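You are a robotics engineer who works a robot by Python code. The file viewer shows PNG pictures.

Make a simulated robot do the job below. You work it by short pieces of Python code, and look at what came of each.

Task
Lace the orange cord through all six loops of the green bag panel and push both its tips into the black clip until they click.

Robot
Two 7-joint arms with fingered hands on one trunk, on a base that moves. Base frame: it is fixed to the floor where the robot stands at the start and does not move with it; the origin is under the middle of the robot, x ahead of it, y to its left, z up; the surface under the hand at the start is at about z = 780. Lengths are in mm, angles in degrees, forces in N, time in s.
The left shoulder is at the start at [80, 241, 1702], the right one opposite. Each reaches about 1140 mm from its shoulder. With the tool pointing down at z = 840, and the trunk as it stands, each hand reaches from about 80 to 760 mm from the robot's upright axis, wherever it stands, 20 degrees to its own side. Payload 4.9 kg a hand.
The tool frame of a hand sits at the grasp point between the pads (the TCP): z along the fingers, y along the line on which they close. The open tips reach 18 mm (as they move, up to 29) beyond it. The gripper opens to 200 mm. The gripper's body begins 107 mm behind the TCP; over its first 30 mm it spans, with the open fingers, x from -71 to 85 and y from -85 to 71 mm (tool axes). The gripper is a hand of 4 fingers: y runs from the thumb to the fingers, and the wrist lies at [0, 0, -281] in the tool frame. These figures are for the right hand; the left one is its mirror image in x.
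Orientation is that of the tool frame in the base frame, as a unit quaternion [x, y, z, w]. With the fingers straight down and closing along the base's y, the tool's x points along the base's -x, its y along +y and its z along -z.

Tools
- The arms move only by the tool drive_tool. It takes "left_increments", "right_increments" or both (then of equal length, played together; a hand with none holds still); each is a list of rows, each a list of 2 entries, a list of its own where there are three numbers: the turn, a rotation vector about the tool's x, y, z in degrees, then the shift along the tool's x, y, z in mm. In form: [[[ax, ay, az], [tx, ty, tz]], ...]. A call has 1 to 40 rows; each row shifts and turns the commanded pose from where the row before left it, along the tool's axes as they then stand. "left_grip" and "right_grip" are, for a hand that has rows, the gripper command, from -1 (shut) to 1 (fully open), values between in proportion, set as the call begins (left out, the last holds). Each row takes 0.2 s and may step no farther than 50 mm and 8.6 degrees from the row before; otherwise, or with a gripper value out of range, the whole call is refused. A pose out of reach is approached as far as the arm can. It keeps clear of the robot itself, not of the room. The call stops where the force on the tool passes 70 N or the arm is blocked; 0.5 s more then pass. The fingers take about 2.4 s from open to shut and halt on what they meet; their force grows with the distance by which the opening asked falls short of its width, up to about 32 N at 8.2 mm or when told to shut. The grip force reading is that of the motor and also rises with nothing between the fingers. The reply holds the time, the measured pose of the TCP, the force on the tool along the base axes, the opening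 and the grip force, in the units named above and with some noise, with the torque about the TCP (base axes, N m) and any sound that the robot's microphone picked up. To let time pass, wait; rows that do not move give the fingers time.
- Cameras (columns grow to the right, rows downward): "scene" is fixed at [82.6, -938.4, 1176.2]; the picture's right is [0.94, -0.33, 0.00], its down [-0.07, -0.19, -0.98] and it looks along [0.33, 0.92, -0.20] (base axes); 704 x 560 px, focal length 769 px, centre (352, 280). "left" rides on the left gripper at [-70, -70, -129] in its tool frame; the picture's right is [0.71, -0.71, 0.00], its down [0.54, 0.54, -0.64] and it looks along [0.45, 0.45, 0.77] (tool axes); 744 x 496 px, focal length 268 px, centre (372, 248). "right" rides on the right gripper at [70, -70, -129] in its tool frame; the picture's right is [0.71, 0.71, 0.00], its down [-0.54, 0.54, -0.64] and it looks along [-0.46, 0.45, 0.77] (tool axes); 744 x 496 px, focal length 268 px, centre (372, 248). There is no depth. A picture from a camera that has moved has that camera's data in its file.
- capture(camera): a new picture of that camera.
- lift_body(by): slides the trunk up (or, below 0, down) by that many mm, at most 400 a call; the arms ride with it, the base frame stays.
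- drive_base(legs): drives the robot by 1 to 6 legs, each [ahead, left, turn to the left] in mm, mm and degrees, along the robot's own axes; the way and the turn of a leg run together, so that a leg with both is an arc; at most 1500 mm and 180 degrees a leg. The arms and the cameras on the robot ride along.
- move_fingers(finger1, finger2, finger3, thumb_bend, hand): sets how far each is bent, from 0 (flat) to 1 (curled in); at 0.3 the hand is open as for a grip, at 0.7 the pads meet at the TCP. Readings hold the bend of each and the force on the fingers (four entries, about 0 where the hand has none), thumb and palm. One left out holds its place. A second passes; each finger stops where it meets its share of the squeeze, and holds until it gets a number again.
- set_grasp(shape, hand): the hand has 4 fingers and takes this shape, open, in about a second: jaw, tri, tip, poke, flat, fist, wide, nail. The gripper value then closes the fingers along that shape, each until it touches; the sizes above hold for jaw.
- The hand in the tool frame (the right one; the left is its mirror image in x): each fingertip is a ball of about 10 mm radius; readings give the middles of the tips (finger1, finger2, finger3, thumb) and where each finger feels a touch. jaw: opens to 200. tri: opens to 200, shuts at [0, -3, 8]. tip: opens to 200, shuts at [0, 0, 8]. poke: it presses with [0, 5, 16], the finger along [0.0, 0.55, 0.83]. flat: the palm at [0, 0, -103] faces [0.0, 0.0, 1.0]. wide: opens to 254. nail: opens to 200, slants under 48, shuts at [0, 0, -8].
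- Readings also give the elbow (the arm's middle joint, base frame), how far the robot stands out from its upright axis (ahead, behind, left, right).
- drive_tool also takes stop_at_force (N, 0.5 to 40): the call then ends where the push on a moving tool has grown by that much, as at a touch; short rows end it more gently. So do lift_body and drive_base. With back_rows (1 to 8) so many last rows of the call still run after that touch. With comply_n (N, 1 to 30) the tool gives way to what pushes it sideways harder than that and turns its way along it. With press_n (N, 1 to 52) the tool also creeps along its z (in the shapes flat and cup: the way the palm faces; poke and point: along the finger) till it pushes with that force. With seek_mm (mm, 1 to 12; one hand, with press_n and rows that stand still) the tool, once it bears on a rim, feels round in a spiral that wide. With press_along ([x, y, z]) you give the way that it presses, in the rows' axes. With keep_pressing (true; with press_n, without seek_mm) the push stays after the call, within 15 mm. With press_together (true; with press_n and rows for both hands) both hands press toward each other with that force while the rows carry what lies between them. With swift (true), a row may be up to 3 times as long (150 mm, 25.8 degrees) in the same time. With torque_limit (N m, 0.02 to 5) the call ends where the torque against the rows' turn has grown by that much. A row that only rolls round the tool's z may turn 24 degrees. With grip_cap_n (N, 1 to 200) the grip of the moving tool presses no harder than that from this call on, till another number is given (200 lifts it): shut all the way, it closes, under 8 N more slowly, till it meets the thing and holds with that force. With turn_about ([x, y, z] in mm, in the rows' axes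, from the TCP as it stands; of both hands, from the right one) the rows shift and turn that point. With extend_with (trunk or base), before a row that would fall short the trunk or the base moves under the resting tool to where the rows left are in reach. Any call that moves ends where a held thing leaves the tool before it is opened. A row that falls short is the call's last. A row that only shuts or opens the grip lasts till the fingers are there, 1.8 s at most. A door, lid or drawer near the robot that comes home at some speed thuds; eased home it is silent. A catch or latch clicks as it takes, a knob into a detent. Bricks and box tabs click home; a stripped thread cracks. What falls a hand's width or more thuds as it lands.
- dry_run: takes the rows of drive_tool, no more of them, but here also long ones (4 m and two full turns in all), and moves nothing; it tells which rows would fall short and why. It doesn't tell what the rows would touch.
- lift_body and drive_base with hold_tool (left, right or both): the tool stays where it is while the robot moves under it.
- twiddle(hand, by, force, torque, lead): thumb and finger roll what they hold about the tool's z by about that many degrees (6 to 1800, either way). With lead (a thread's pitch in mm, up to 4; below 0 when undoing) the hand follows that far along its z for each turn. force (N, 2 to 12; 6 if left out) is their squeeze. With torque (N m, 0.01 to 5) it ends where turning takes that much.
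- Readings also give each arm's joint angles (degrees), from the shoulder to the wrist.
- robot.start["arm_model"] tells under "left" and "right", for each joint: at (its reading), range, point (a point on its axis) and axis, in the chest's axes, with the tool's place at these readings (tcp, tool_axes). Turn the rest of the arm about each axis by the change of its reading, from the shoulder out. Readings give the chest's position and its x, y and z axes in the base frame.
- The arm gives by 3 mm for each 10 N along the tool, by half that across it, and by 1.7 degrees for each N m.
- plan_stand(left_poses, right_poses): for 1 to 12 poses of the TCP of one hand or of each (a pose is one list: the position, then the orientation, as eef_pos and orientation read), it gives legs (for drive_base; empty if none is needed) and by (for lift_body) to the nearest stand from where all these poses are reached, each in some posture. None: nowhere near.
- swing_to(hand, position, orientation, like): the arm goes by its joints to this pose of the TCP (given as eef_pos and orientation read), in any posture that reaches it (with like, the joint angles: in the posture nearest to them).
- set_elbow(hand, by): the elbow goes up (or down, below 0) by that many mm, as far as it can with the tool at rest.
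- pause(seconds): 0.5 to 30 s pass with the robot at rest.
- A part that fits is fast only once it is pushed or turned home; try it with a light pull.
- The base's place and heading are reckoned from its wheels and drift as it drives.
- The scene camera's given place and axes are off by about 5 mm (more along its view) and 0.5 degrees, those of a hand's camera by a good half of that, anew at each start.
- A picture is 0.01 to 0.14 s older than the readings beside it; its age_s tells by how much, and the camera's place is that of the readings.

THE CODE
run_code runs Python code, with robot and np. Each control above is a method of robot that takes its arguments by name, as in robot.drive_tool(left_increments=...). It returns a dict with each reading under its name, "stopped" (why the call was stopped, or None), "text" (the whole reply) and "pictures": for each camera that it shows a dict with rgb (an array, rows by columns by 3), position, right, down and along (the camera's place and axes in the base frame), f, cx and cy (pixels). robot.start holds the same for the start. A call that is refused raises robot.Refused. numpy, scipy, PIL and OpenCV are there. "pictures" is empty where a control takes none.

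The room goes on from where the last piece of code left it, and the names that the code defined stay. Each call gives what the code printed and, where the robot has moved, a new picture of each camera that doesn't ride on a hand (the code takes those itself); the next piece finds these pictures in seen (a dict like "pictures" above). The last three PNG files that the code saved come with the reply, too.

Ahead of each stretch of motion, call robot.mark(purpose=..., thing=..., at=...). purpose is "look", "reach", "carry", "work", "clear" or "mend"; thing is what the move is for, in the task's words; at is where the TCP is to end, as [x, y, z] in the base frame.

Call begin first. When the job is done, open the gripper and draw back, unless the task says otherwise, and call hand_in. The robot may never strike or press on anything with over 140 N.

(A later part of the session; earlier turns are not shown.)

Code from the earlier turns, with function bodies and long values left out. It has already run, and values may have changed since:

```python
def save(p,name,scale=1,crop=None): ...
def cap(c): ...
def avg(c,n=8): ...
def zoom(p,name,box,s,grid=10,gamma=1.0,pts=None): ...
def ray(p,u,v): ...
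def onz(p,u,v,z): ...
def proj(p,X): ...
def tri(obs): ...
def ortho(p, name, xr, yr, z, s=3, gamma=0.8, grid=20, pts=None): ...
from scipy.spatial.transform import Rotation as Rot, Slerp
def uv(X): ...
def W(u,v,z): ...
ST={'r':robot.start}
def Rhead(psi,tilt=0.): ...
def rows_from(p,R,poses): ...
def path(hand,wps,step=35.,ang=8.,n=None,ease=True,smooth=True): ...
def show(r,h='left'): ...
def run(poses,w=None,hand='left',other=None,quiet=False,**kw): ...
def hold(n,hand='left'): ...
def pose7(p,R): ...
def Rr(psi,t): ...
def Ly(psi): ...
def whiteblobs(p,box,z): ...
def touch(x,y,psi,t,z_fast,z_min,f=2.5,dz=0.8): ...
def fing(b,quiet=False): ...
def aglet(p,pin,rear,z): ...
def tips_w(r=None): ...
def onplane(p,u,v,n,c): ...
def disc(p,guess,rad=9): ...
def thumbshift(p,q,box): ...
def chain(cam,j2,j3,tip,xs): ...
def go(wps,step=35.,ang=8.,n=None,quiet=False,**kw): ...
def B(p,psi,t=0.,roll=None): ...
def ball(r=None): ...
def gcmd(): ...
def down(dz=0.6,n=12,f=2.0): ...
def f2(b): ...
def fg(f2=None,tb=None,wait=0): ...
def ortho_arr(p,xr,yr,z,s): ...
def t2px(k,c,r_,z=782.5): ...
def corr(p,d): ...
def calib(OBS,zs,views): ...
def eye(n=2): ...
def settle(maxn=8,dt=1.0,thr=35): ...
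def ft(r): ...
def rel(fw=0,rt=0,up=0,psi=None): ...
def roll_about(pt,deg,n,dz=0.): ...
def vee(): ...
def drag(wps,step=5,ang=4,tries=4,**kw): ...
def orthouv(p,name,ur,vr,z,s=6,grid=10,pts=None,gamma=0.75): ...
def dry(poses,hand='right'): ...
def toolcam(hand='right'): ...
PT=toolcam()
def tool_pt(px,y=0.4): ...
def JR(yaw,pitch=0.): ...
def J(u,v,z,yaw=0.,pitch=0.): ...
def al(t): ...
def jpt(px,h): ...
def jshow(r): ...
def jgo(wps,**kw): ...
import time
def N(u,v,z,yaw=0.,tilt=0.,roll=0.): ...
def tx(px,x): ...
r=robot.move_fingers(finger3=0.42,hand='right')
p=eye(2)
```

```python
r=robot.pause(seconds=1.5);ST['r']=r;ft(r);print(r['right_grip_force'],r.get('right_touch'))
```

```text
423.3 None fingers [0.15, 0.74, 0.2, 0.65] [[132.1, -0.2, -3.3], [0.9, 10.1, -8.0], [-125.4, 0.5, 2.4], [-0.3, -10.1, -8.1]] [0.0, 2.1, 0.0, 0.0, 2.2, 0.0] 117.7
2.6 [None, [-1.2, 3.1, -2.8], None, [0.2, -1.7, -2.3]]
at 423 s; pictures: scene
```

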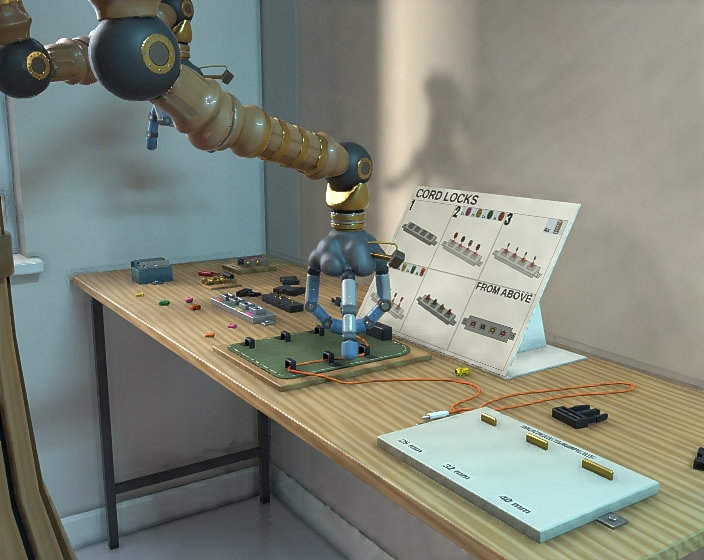

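```python
for k in range(2):
    r=robot.move_fingers(finger3=0.42,hand='right');ST['r']=r;ft(r);print(r['right_grip_force'],r.get('right_touch'))
print(r['text'])
```

```text
424.2 None fingers [0.15, 0.74, 0.23, 0.65] [[132.1, -0.2, -3.3], [0.9, 10.1, -8.0], [-119.7, -0.2, 4.8], [-0.3, -10.1, -8.1]] [0.0, 2.1, 0.0, 0.1, 2.2, 0.1] 117.7
2.6 [None, [-1.5, 3.0, -2.8], None, [-0.1, -2.4, -2.7]]
425.1 None fingers [0.15, 0.74, 0.26, 0.65] [[132.1, -0.2, -3.3], [0.9, 10.1, -8.0], [-115.6, -0.1, 7.1], [-0.3, -10.1, -8.1]] [0.0, 2.2, 0.0, 0.1, 2.2, 0.0] 117.7
2.0 [None, [-1.1, 2.6, -2.8], None, [0.3, -1.8, -3.3]]
time_s: 425.1
left_eef_pos: [293.2, 811.1, 1125.3]
left_orientation: [-0.244, 0.97, -0.002, -0.001]
left_force: [0.2, 0.3, 0.5]
left_mean force: [-0.38, 0.14, -0.17]
left_wrist_torque: [-0.01, 0.02, 0.03]
left_width: 167.6
left_grip_force: 0.0
left_shape: fingers
left_bend: [0.0, 0.3, 1.0, 0.32]
left_finger forces: [0.0, 0.1, 0.0, 0.1, 0.1, 0.1]
left_fingertips: [[-143.9, 0.4, -11.8], [-0.5, 110.1, 6.9], [-25.7, -0.5, -57.6], [0.0, -110.3, 7.7]]
left_joint angles: [8.1, 9.3, 3.8, 106.1, -0.6, -115.3, 77.9]
left_elbow: [-9.3, 558.7, 1269.9]
right_eef_pos: [501.9, 275.3, 820.8]
right_orientation: [-0.59, 0.807, 0.01, 0.016]
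right_force: [-0.6, -0.4, -0.1]
right_mean force: [0.0, 0.02, -0.08]
right_wrist_torque: [-0.02, -0.04, 0.02]
right_width: 117.7
right_grip_force: 2.0
right_shape: fingers
right_bend: [0.15, 0.74, 0.26, 0.65]
right_finger forces: [0.0, 2.2, 0.0, 0.1, 2.2, 0.0]
right_fingertips: [[132.1, -0.2, -3.3], [0.9, 10.1, -8.0], [-115.6, -0.1, 7.1], [-0.3, -10.1, -8.1]]
right_touch: [-, [-1.1, 2.6, -2.8], -, [0.3, -1.8, -3.3]]
right_joint angles: [7.2, -1.6, -7.4, 75.8, 1.2, -72.5, -134.1]
right_elbow: [156.5, 77.6, 1254.0]
trunk travel left (down, up): [-721.0, 119.0]
robot x, y, heading: [-53.0, 238.4, 28.3]
stands out: [736.0, 300.0, 462.0, 362.0]
chest position: [-49.3, 240.3, 1701.9]
chest axes: [[0.8802, 0.4746, -0.003], [-0.4746, 0.8802, -0.0003], [0.0025, 0.0017, 1.0]]
at 425 s; pictures: scene
```

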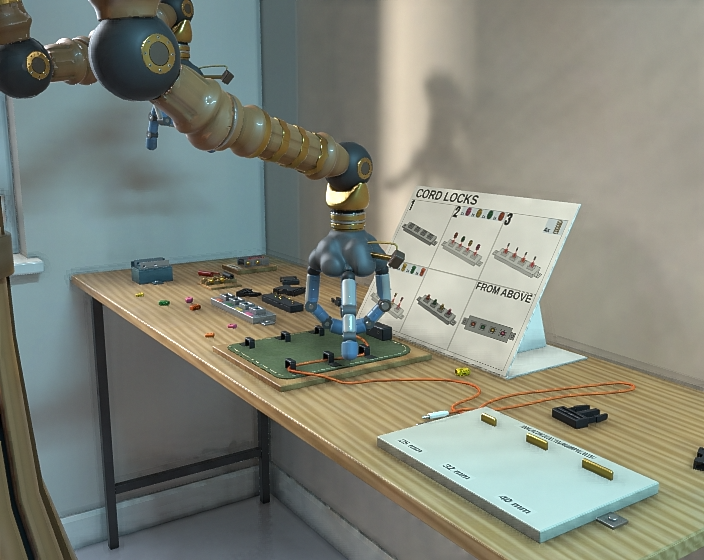

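```python
for k in range(2):
    r=robot.move_fingers(finger3=0.56,hand='right');ST['r']=r;ft(r);print(r['right_grip_force'],r.get('right_touch'))
    if r['right_bend'][2]>0.38: break
```

```text
426.1 None fingers [0.15, 0.74, 0.3, 0.65] [[132.1, -0.2, -3.3], [0.9, 10.1, -8.0], [-109.6, 0.2, 8.9], [-0.3, -10.1, -8.1]] [0.1, 2.1, 0.0, 0.0, 2.2, 0.0] 117.7
2.4 [None, [-1.0, 3.0, -3.3], None, [-0.5, -2.2, -3.1]]
427.1 None fingers [0.15, 0.74, 0.33, 0.65] [[132.1, -0.2, -3.3], [0.9, 10.1, -8.0], [-102.1, -0.3, 11.4], [-0.3, -10.1, -8.1]] [0.0, 2.1, 0.1, 0.1, 2.3, 0.0] 117.7
1.3 [None, [-1.2, 3.4, -2.6], None, [-0.8, -2.2, -3.6]]
at 427 s; pictures: scene
```

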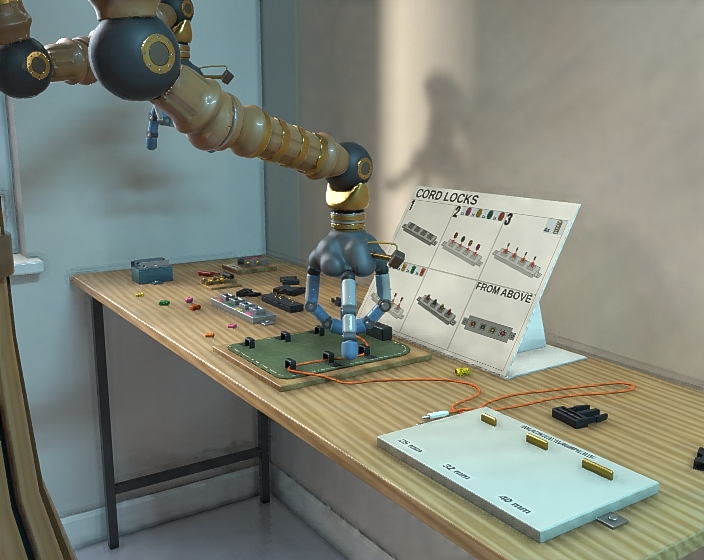

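```python
for k in range(5):
    r=robot.move_fingers(finger3=0.47,hand='right');ST['r']=r;ft(r);print(r['right_grip_force'],r.get('right_touch'))
    if -r['right_fingertips'][2][0]<79: break
p=eye(4);save(p,'a.png',2)
orthouv(p,'b.png',(100,240),(-130,60),780,s=5)
s=avg('scene',4);zoom(s,'c.png',(280,240,440,380),7,gamma=0.75)
```

```text
428.0 None fingers [0.15, 0.74, 0.35, 0.65] [[132.1, -0.2, -3.3], [0.9, 10.1, -8.0], [-97.5, -0.7, 12.9], [-0.3, -10.1, -8.1]] [0.0, 2.1, 0.0, 0.0, 2.2, 0.0] 117.7
2.4 [None, [-0.9, 3.2, -2.5], None, [0.0, -2.1, -2.7]]
428.9 None fingers [0.15, 0.74, 0.36, 0.65] [[132.1, -0.2, -3.3], [0.9, 10.1, -8.0], [-94.6, 0.3, 12.5], [-0.3, -10.1, -8.1]] [0.0, 2.1, 0.0, 0.1, 2.2, 0.1] 117.7
2.4 [None, [-0.6, 3.5, -3.3], None, [0.1, -1.2, -2.8]]
429.8 None fingers [0.15, 0.74, 0.38, 0.65] [[132.1, -0.2, -3.3], [0.9, 10.1, -8.0], [-88.7, 0.1, 12.9], [-0.3, -10.1, -8.1]] [0.1, 2.2, 0.1, 0.1, 2.2, 0.0] 117.7
2.5 [None, [-1.0, 2.8, -3.8], None, [-0.3, -2.0, -2.7]]
430.7 None fingers [0.15, 0.74, 0.39, 0.65] [[132.1, -0.2, -3.3], [0.9, 10.1, -8.0], [-85.2, 0.2, 12.3], [-0.3, -10.1, -8.1]] [0.0, 2.1, 0.1, 0.0, 2.1, 0.1] 117.7
2.0 [None, [-1.5, 2.7, -3.3], None, [0.8, -1.7, -3.2]]
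431.6 None fingers [0.15, 0.74, 0.4, 0.65] [[132.1, -0.2, -3.3], [0.9, 10.1, -8.0], [-83.2, -0.7, 12.0], [-0.3, -10.1, -8.1]] [0.0, 2.1, 0.0, 0.1, 2.3, 0.0] 117.7
1.8 [None, [-0.3, 3.0, -3.8], None, [0.0, -1.8, -3.3]]
at 432 s; pictures: scene, a.png, b.png, c.png
```

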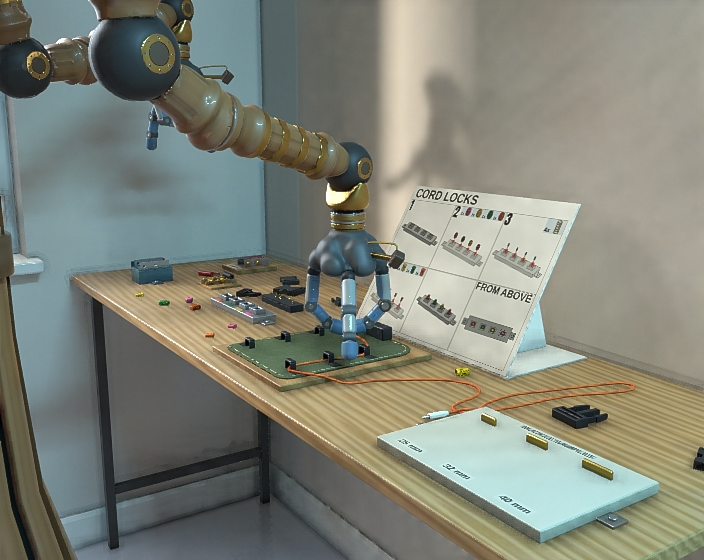

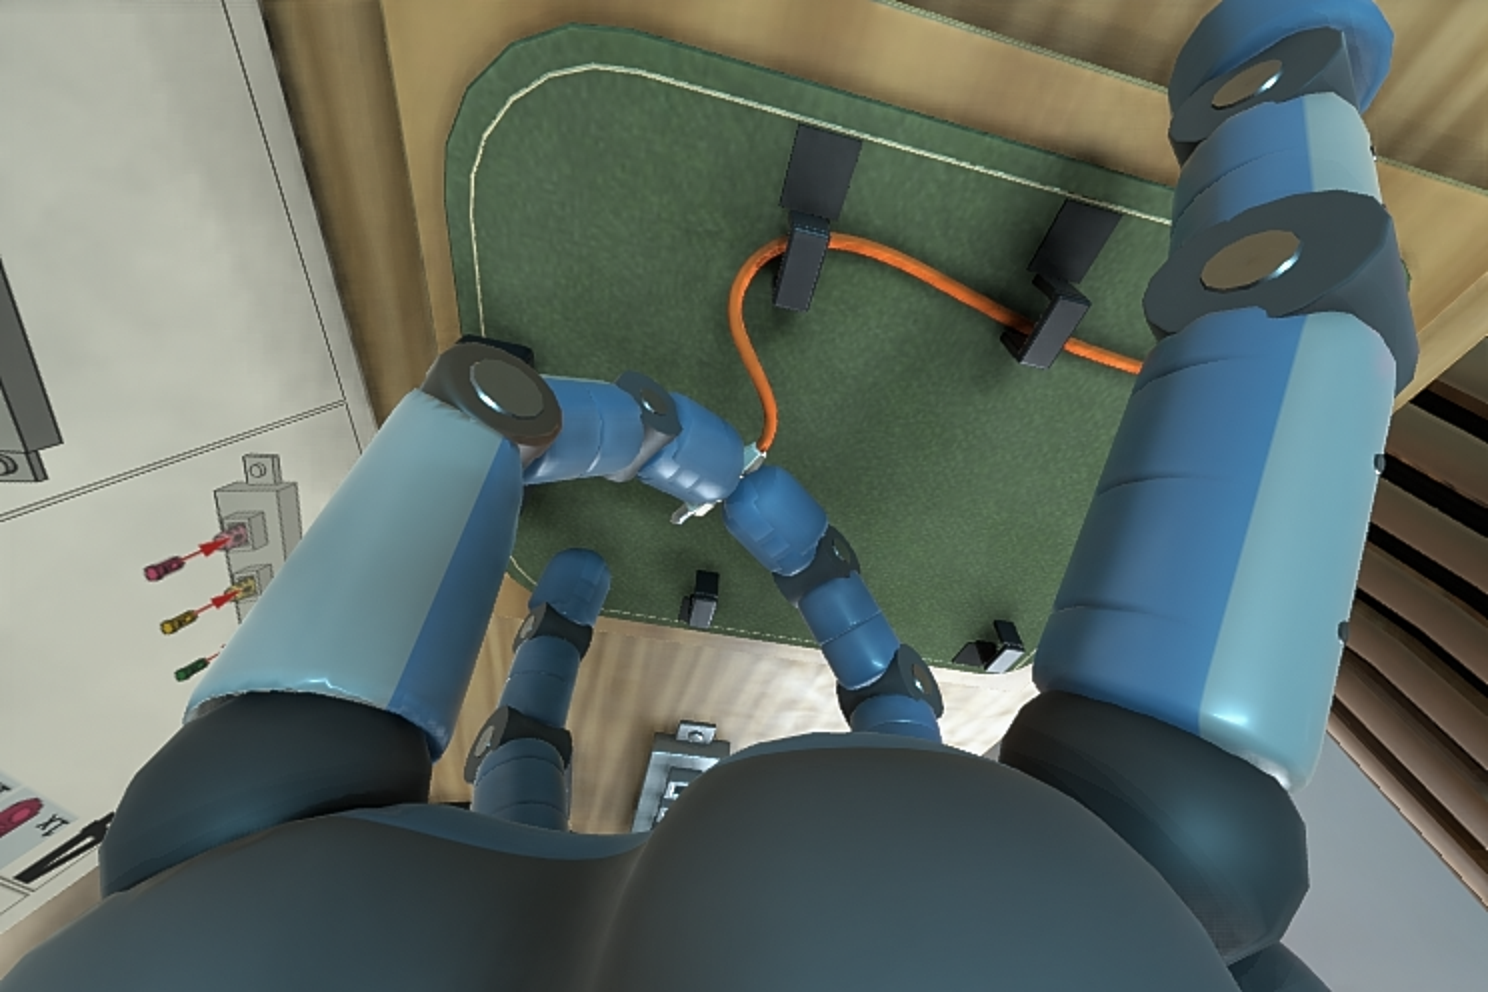

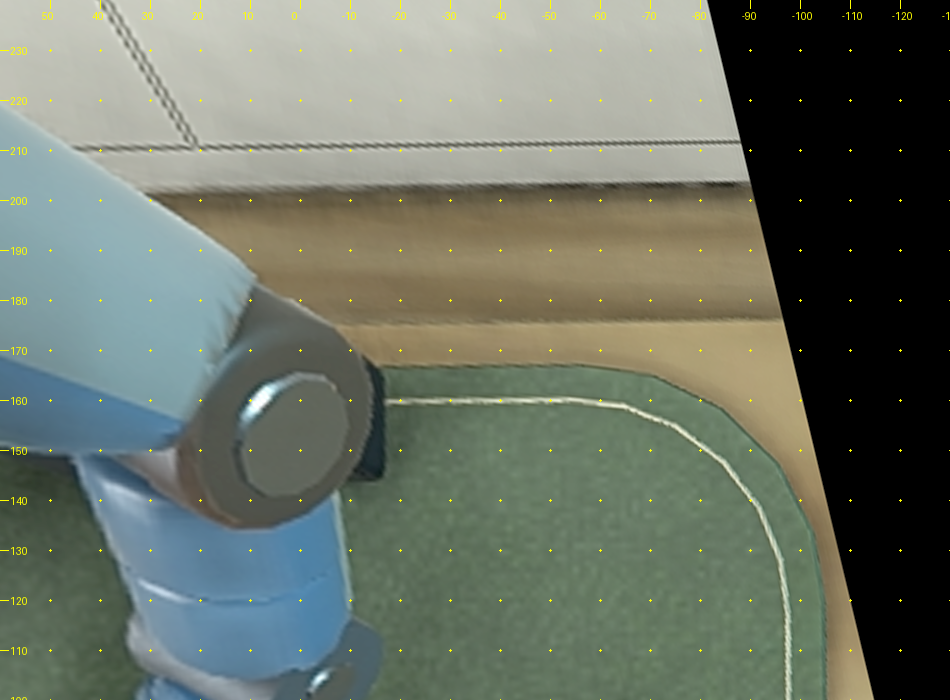

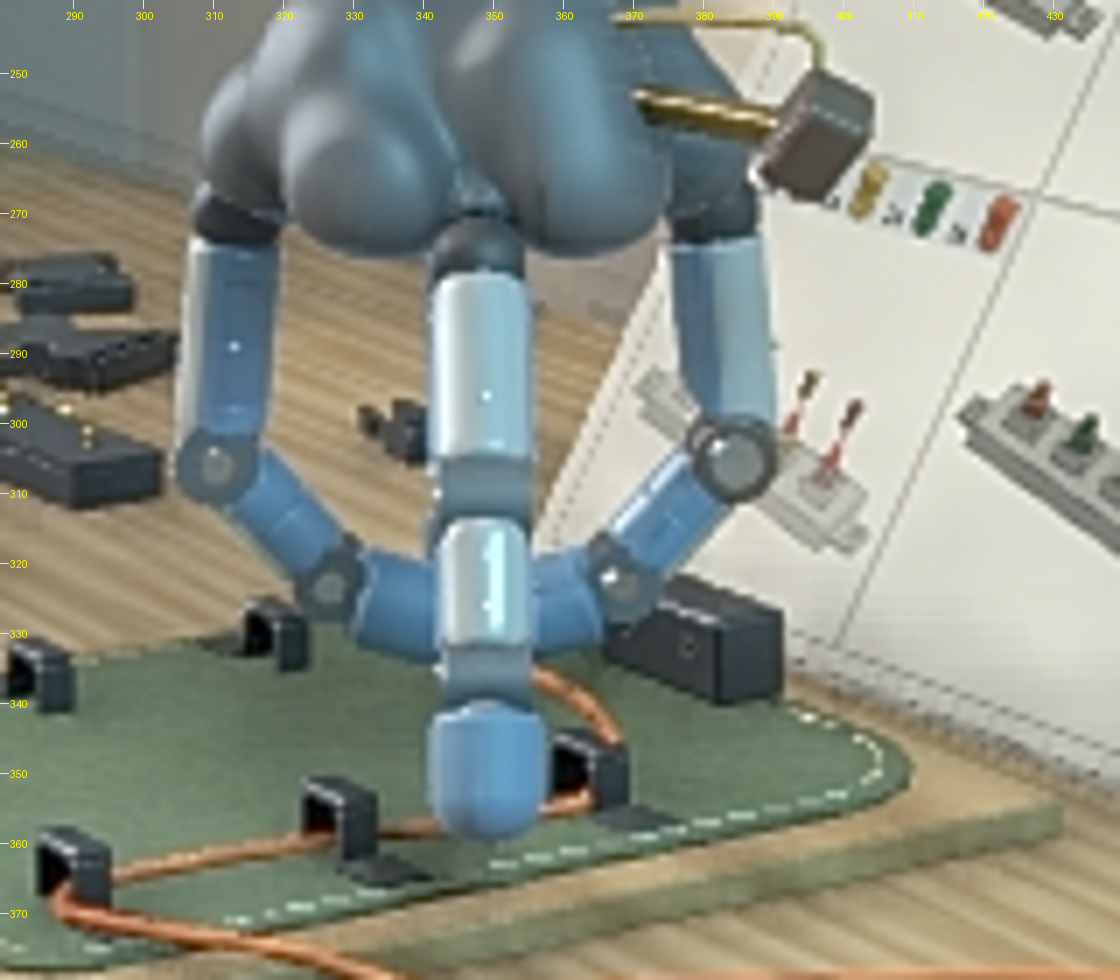

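```python
r=robot.move_fingers(finger3=0.62,hand='right');ST['r']=r;ft(r)
if -r['right_fingertips'][2][0]>75.5:
    x=-r['right_fingertips'][2][0];b=r['right_bend'][2]
    r=robot.move_fingers(finger3=b+min(0.2,(x-73.5)*0.025),hand='right');ST['r']=r;ft(r)
r=robot.move_fingers(finger1=0.0,hand='right');ST['r']=r;ft(r);print(r['right_grip_force'],r.get('right_touch'))
p=eye(4);zoom(p,'a.png',(300,190,420,290),9,gamma=0.75)
```

```text
432.5 None fingers [0.15, 0.74, 0.43, 0.65] [[132.1, -0.2, -3.3], [0.9, 10.1, -8.0], [-76.4, 0.0, 12.3], [-0.3, -10.1, -8.1]] [0.0, 2.1, 0.0, 0.1, 2.2, 0.0] 117.7
433.4 None fingers [0.15, 0.74, 0.45, 0.65] [[132.1, -0.2, -3.3], [0.9, 10.1, -8.0], [-71.5, 0.1, 11.9], [-0.3, -10.1, -8.1]] [0.0, 2.2, 0.0, 0.0, 2.2, 0.0] 117.7
434.3 None fingers [0.14, 0.74, 0.45, 0.65] [[133.6, -0.2, -4.6], [0.9, 10.1, -8.0], [-70.0, 0.0, 12.3], [-0.3, -10.1, -8.1]] [0.0, 2.2, 0.0, 0.0, 2.2, 0.0] 119.3
2.3 [None, [-0.8, 3.3, -2.7], None, [-0.6, -2.6, -3.4]]
at 434 s; pictures: scene, a.png
```

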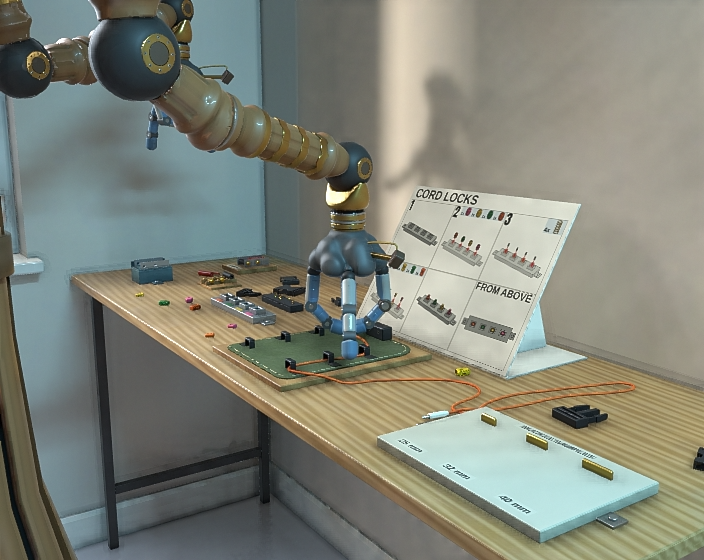

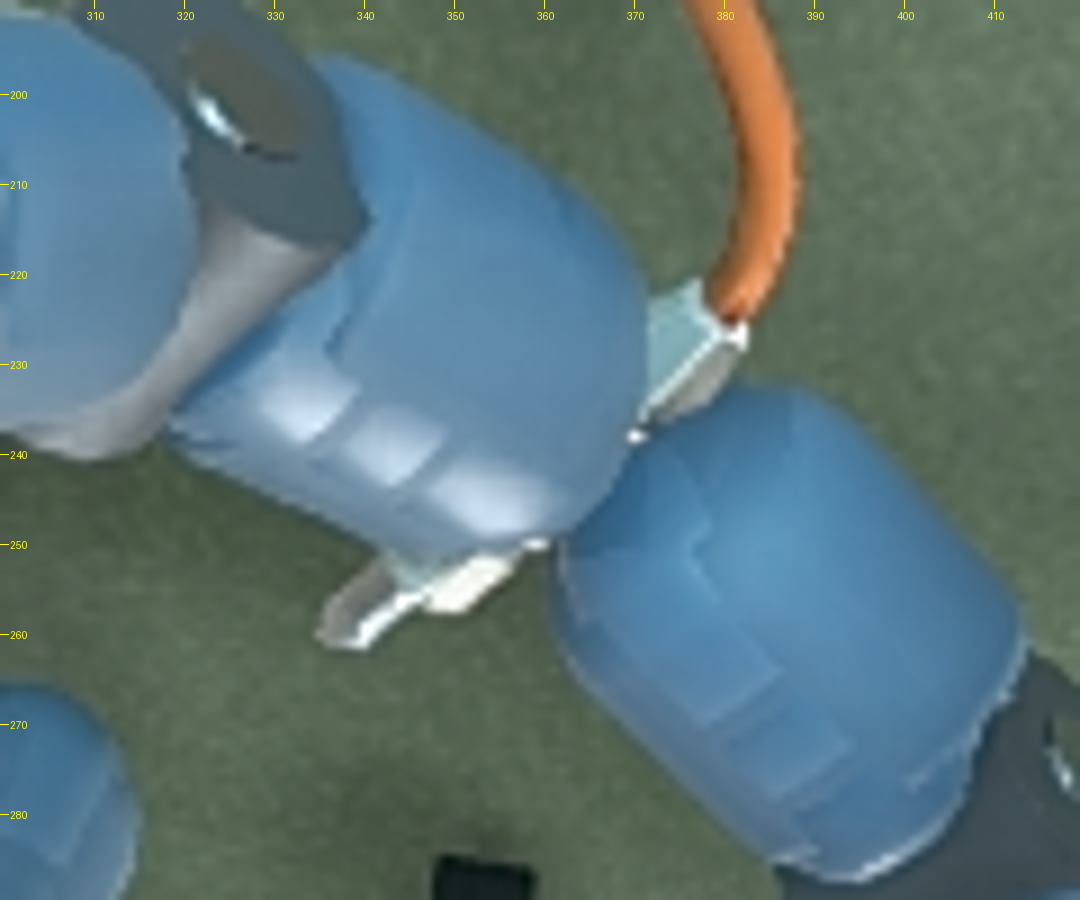

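```python
for y in [-0.5,0.3,1.0]:
    a,b,c=tool_pt((336.7,260.3),y),tool_pt((345,253.3),y),tool_pt((379.8,224.8),y);print(y,a,b,c,np.linalg.norm(a-c),np.linalg.norm(b-c))
r=robot.move_fingers(finger1=0.0,hand='right');ST['r']=r;ft(r);print(r['right_grip_force'],r.get('right_touch'))
```

```text
-0.5 [-26.9  -0.5  -0.4] [-19.   -0.5  -0. ] [11.2 -0.5  0.6] 38.11312110021954 30.205959676858473
0.3 [-28.    0.3   1.1] [-20.    0.3   1.5] [10.5  0.3  2.1] 38.51298482330343 30.505901068481815
1.0 [-29.    1.    2.4] [-20.9   1.    2.8] [9.9 1.  3.4] 38.91285134759466 30.805843601498726
435.2 None fingers [0.12, 0.74, 0.45, 0.65] [[136.3, -0.3, -7.2], [0.9, 10.1, -8.0], [-70.0, 0.0, 12.3], [-0.3, -10.1, -8.1]] [0.1, 2.1, 0.1, 0.0, 2.2, 0.1] 121.3
2.5 [None, [-0.7, 3.5, -3.1], None, [-1.1, -1.9, -2.1]]
at 435 s; pictures: scene
```

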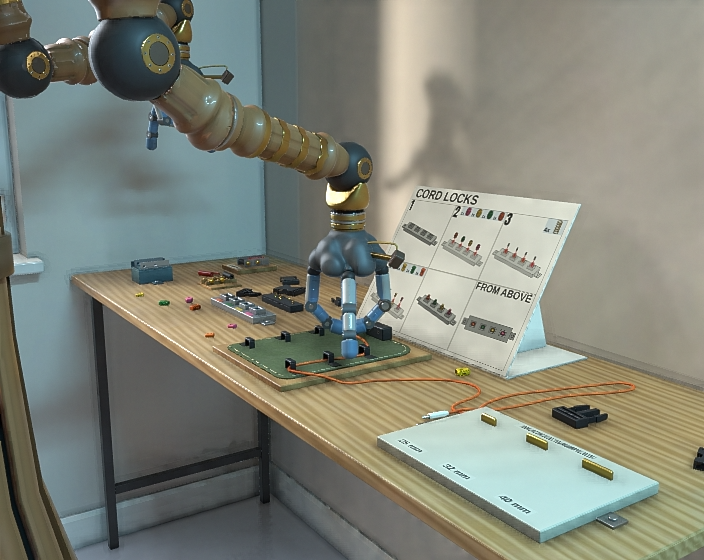

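```python
robot.mark(purpose='carry',thing='first tip of the orange cord',at=W(109,-14,808).tolist())
wps=[N(86,-35,836,46,2.6),N(99,-36,837,16,3),N(108.5,-30,835,0,3),N(108.5,-20,820,0,3),N(108.5,-14.5,809,0,3)]
r=go(wps,step=6,ang=5,stop_at_force=5)
p=eye(4);save(p,'a.png',2);zoom(p,'b.png',(290,200,410,300),9,gamma=0.55)
```

```text
t 437.4 stopped stopped in row 8 (right hand): the force on the tool changed by as much as was asked; the commanded pose now lies on the row's line, as far along as the tool got pos [521.0, 259.3, 836.3] uv [ 87.9 -33.5 836.3] head -123.1 z [  2.6   3.7 -99.9]
  F [-0.2, -0.4, 1.7] T [0.08, -0.05, -0.01] w 124.1 gf 2.8 ff [0.1, 1.6, 0.9, 0.0, 1.7, 0.0]
  tips [[139.0, 0.5, -8.7], [-0.2, 10.5, -7.2], [-68.9, 0.1, 12.6], [0.0, -9.0, -8.0]] q [8.6, -1.6, -6.0, 78.2, 1.1, -74.2, -121.6]
  | right_touch: [-, [-0.7, 3.2, -2.5], [-71.1, 0.2, 22.5], [-0.5, -1.8, -2.2]]
  | right joints allow a turn about the tool's z of: [290.0, -50.0]
  | stopped in row 8 (right hand): the force on the tool changed by as much as was asked; the commanded pose now lies on the row's line, as far along as the tool got
  ball [521.  259.3 836.3] uv [ 87.9 -33.5 836.3] bend [0.1, 0.74, 0.46, 0.65]
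at 437 s; pictures: scene, a.png, b.png
```

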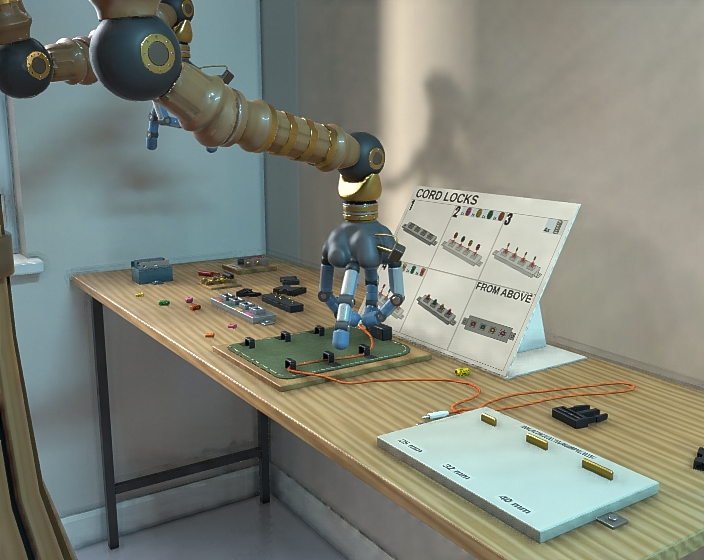

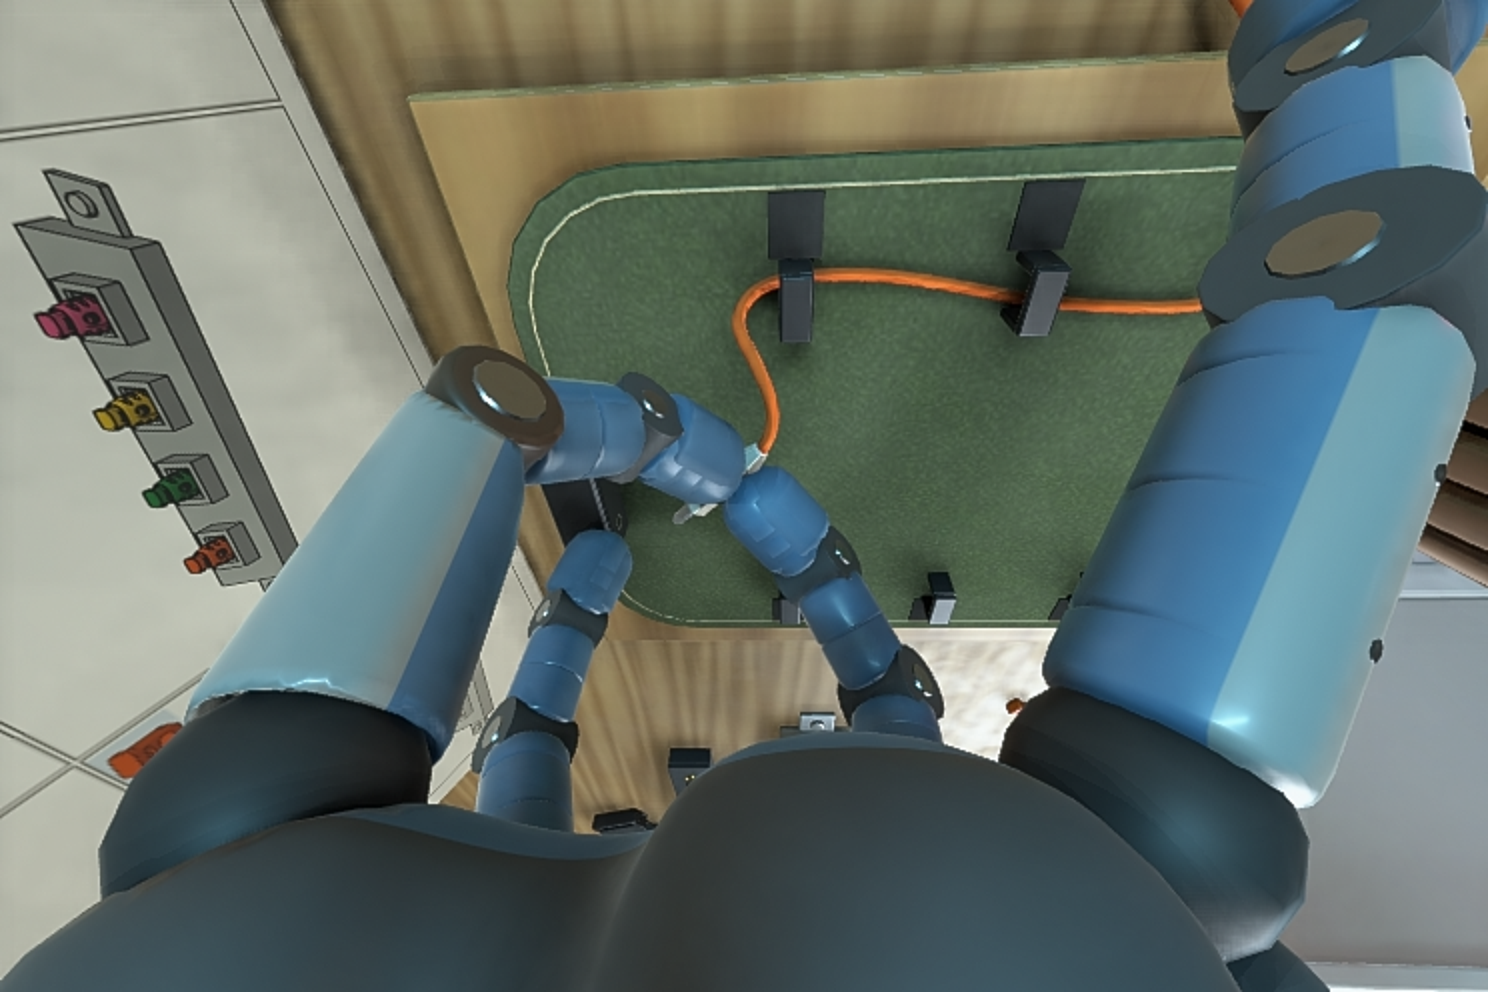

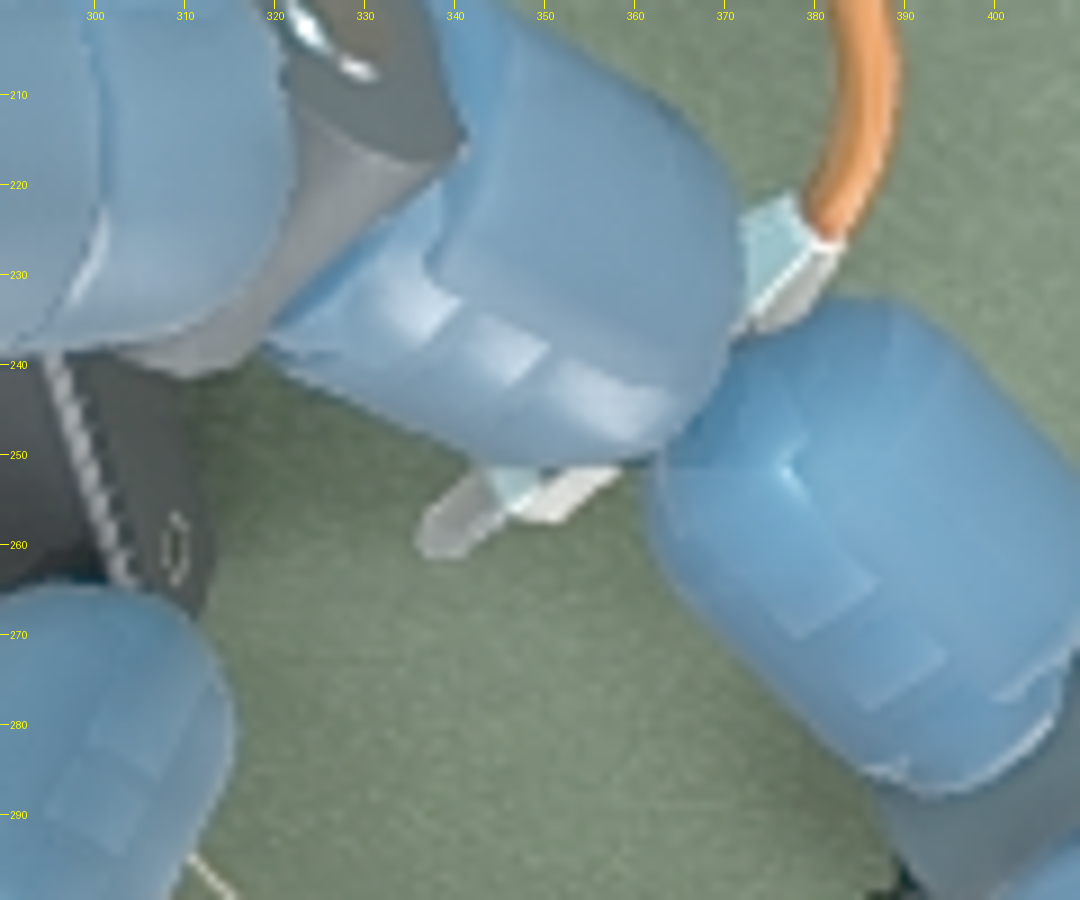

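```python
wps=[N(88,-37,840.5,42,3.2),N(99,-38,840.5,16,3.2),N(109,-34,839.5,0,3.2),N(109.5,-22,822,0,3),N(108.5,-14.5,811,0,3)]
r=go(wps,step=5,ang=5,stop_at_force=5)
p=eye(4);save(p,'a.png',2);zoom(p,'b.png',(290,200,410,300),9,gamma=0.55)
```

```text
t 441.4 stopped None pos [536.4, 282.1, 811.4] uv [108.4 -15.2 811.4] head -165.5 z [  5.3   1.3 -99.9]
  F [-0.2, 0.1, 0.4] T [0.0, 0.01, 0.01] w 125.5 gf 1.3 ff [0.0, 1.7, 0.0, 0.0, 1.7, 0.0]
  tips [[139.4, 0.1, -9.9], [-0.2, 10.5, -7.2], [-67.9, -0.1, 12.1], [0.0, -9.0, -8.0]] q [6.6, 2.6, -7.8, 69.8, -0.6, -69.2, -74.8]
  | right_touch: [-, [-0.3, 2.8, -2.8], -, [-0.2, -2.3, -2.0]]
  | right joints allow a turn about the tool's z of: [240.0, -90.0]
  ball [536.4 282.1 811.4] uv [108.4 -15.2 811.4] bend [0.0, 0.74, 0.46, 0.65]
at 441 s; pictures: scene, a.png, b.png
```

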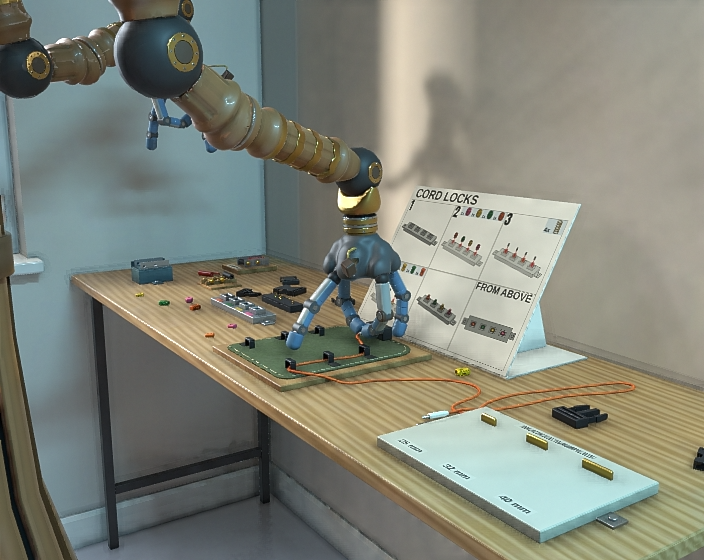

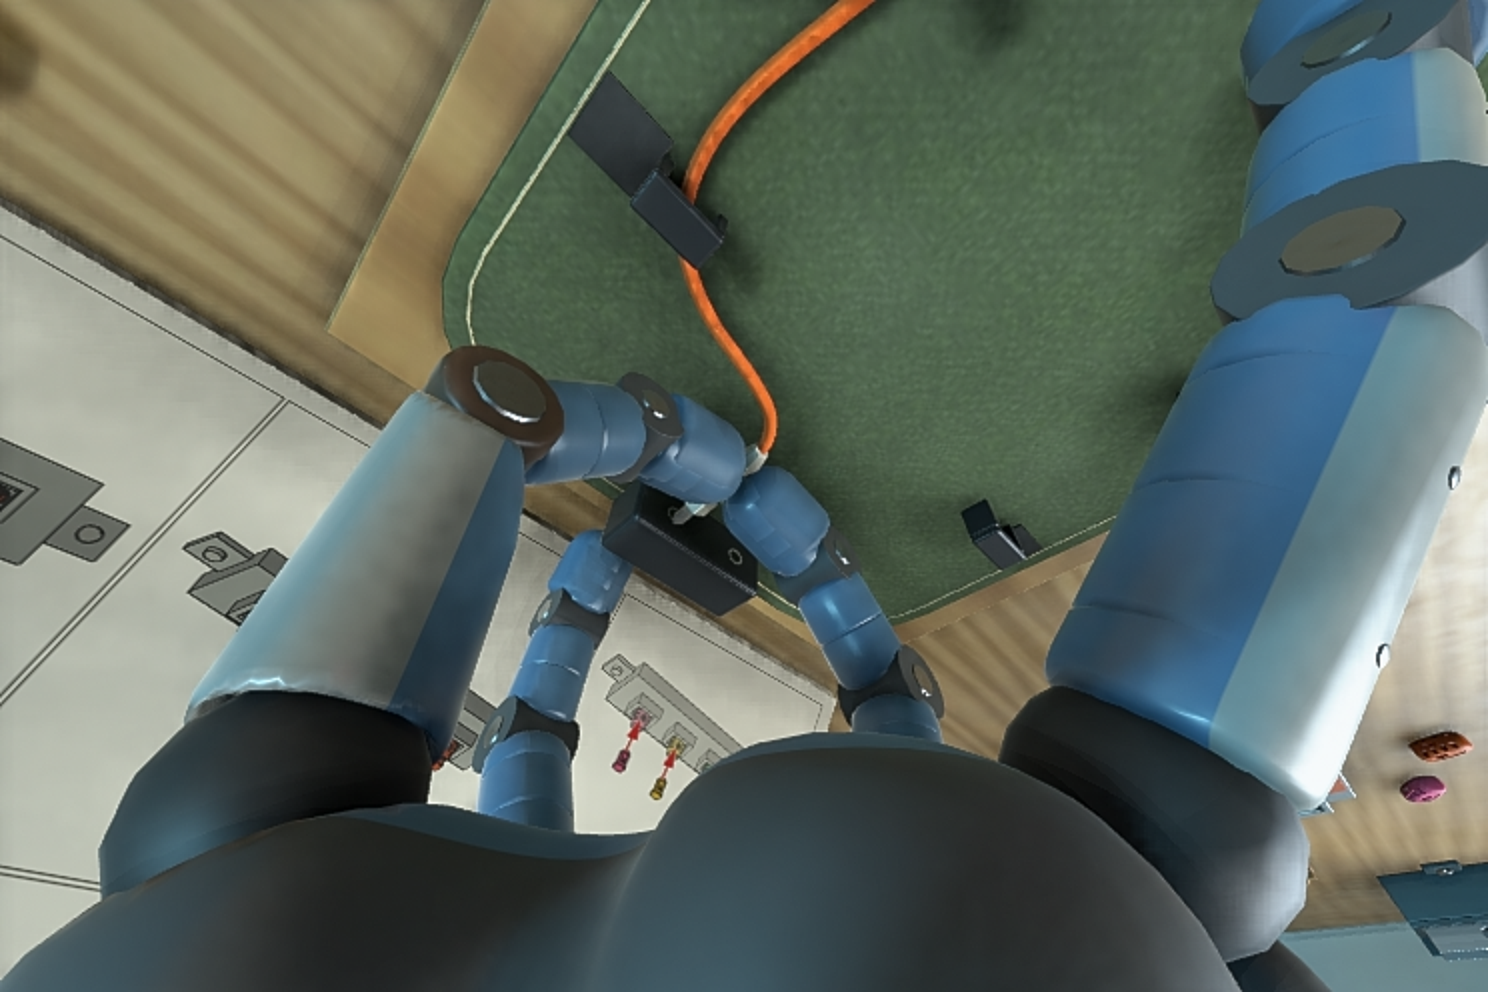

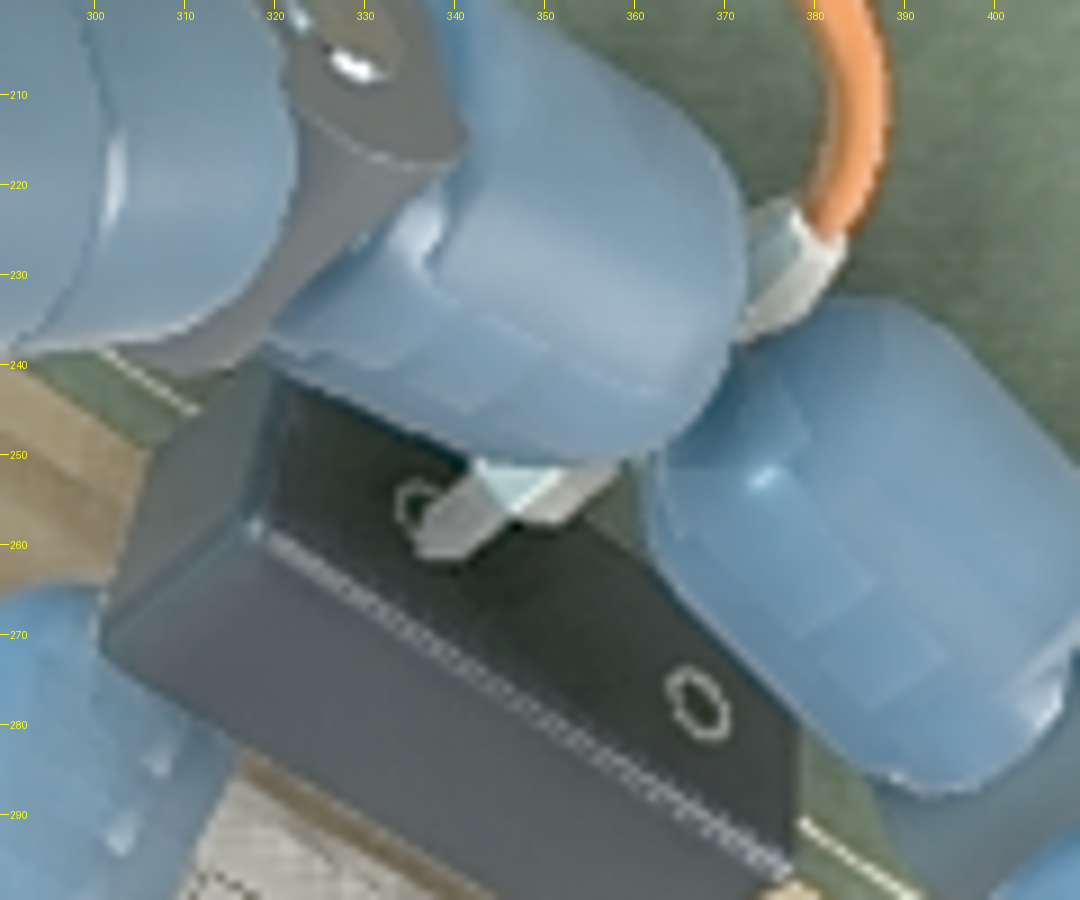

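```python
def pinw(r,px=(337.3,260.3),y=0.6):
    return np.array(r['right_eef_pos'])+Rot.from_quat(r['right_orientation']).apply(tool_pt(px,y))
def toolview(r):
    R=Rot.from_quat(r['right_orientation']);q=dict(PT);q['position']=np.array(r['right_eef_pos'])+R.apply(PT['position'])
    for k in ['right','down','along']: q[k]=R.apply(PT[k])
    return q
def onu2(p,px,u):
    o,d=ray(p,*px);a=uv(o);b=uv(o+d*100);t=(u-a[0])/(b[0]-a[0]);return (a+(b-a)*t).round(1)
q=toolview(r)
for y in [-0.4,0.6,1.6]: print('pin',y,uv(pinw(r,y=y)))
for zp in [791.7,792.7,793.7]:
    b1=uv(onz(q,356,257.5,zp));b2=uv(onz(q,362,262.5,zp));b3=uv(onz(q,378.3,279,zp))
    uf=b2[0]
    print(zp,b1,b2,b3,'holes',onu2(q,(336.6,256.6),uf),onu2(q,(367,277.8),uf),'top',onu2(q,(318,258),uf),onu2(q,(376,295.5),uf))
zoom(p,'b.png',(315,240,385,300),15,gamma=0.5,grid=5)
```

```text
pin -0.4 [134.7 -15.4 813.5]
pin 0.6 [136.2 -14.4 811.8]
pin 1.6 [137.7 -13.4 810. ]
791.7 [140.8   4.5 791.7] [141.3  11.2 791.7] [145.1  33.1 791.7] holes [141.3 -12.1 803. ] [141.3  17.2 803.1] top [141.3 -25.6 814.5] [141.3  27.1 813.7]
792.7 [140.    3.9 792.7] [140.5  10.5 792.7] [144.3  32.3 792.7] holes [140.5 -12.6 804. ] [140.5  16.5 804. ] top [140.5 -26.  815.4] [140.5  26.3 814.5]
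793.7 [139.3   3.3 793.7] [139.8   9.9 793.7] [143.5  31.5 793.7] holes [139.8 -13.1 804.9] [139.8  15.8 804.9] top [139.8 -26.4 816.2] [139.8  25.5 815.4]
at 441 s; pictures: b.png
```

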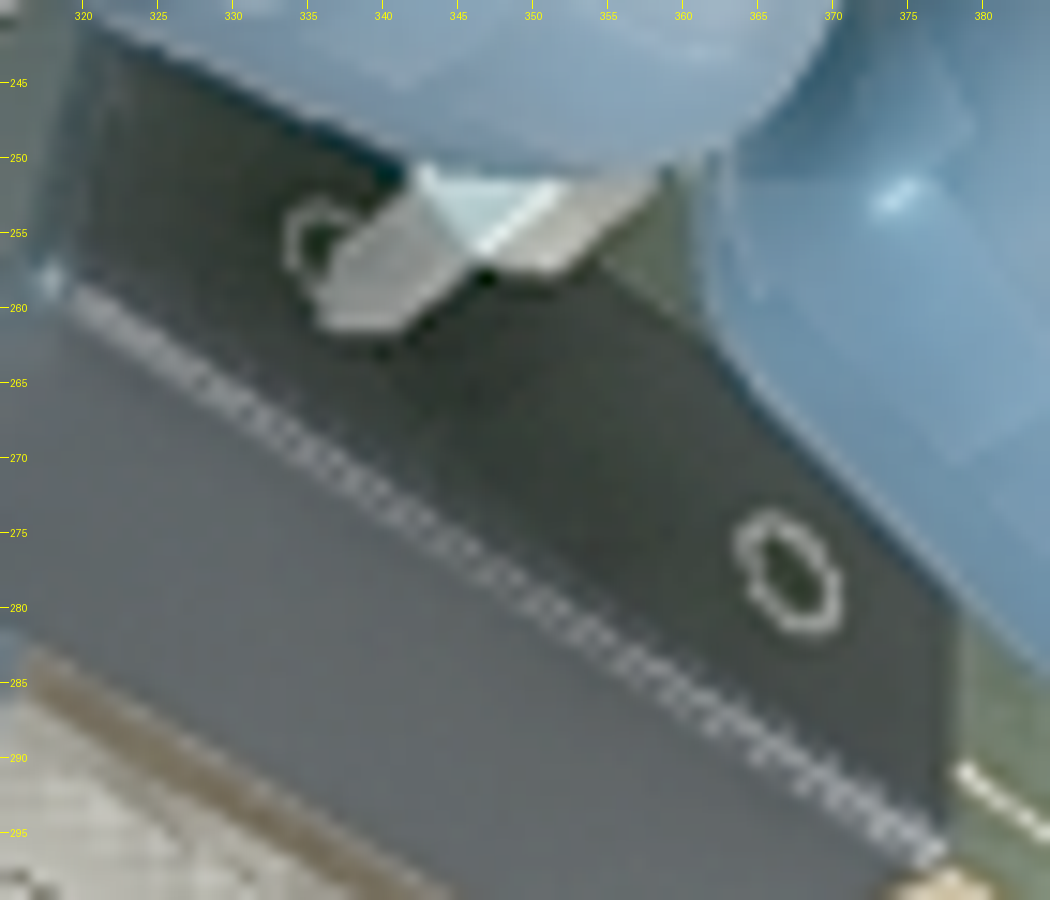

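```python
robot.mark(purpose='carry',thing='first tip of the orange cord',at=W(111,-13.5,804).tolist())
r=go([N(110.3,-13.3,807,0,3),N(111.2,-13.0,803.6,0,3)],step=2,ang=5,stop_at_force=3)
p=eye(4);zoom(p,'b.png',(315,240,385,300),15,gamma=0.5,grid=5)
q=toolview(r);print(uv(pinw(r)))
```

```text
t 442.8 stopped None pos [538.1, 285.8, 803.3] uv [111.  -12.  803.3] head -165.5 z [  5.3   1.3 -99.9]
  F [-1.1, -0.6, 0.5] T [0.01, 0.0, -0.02] w 125.5 gf 2.4 ff [0.1, 2.4, 0.0, 0.0, 2.6, 0.0]
  tips [[139.4, 0.1, -9.9], [-0.2, 10.5, -7.2], [-67.9, -0.1, 12.1], [0.0, -9.0, -8.0]] q [6.4, 3.5, -8.0, 67.5, -0.4, -67.9, -74.4]
  | right_touch: [-, [1.9, 3.6, -1.8], -, [1.7, -2.5, -0.6]]
  | right joints allow a turn about the tool's z of: [240.0, -100.0]
  ball [538.1 285.8 803.3] uv [111.  -12.  803.3] bend [0.0, 0.74, 0.46, 0.65]
[138.8 -11.2 803.7]
at 443 s; pictures: scene, b.png
```

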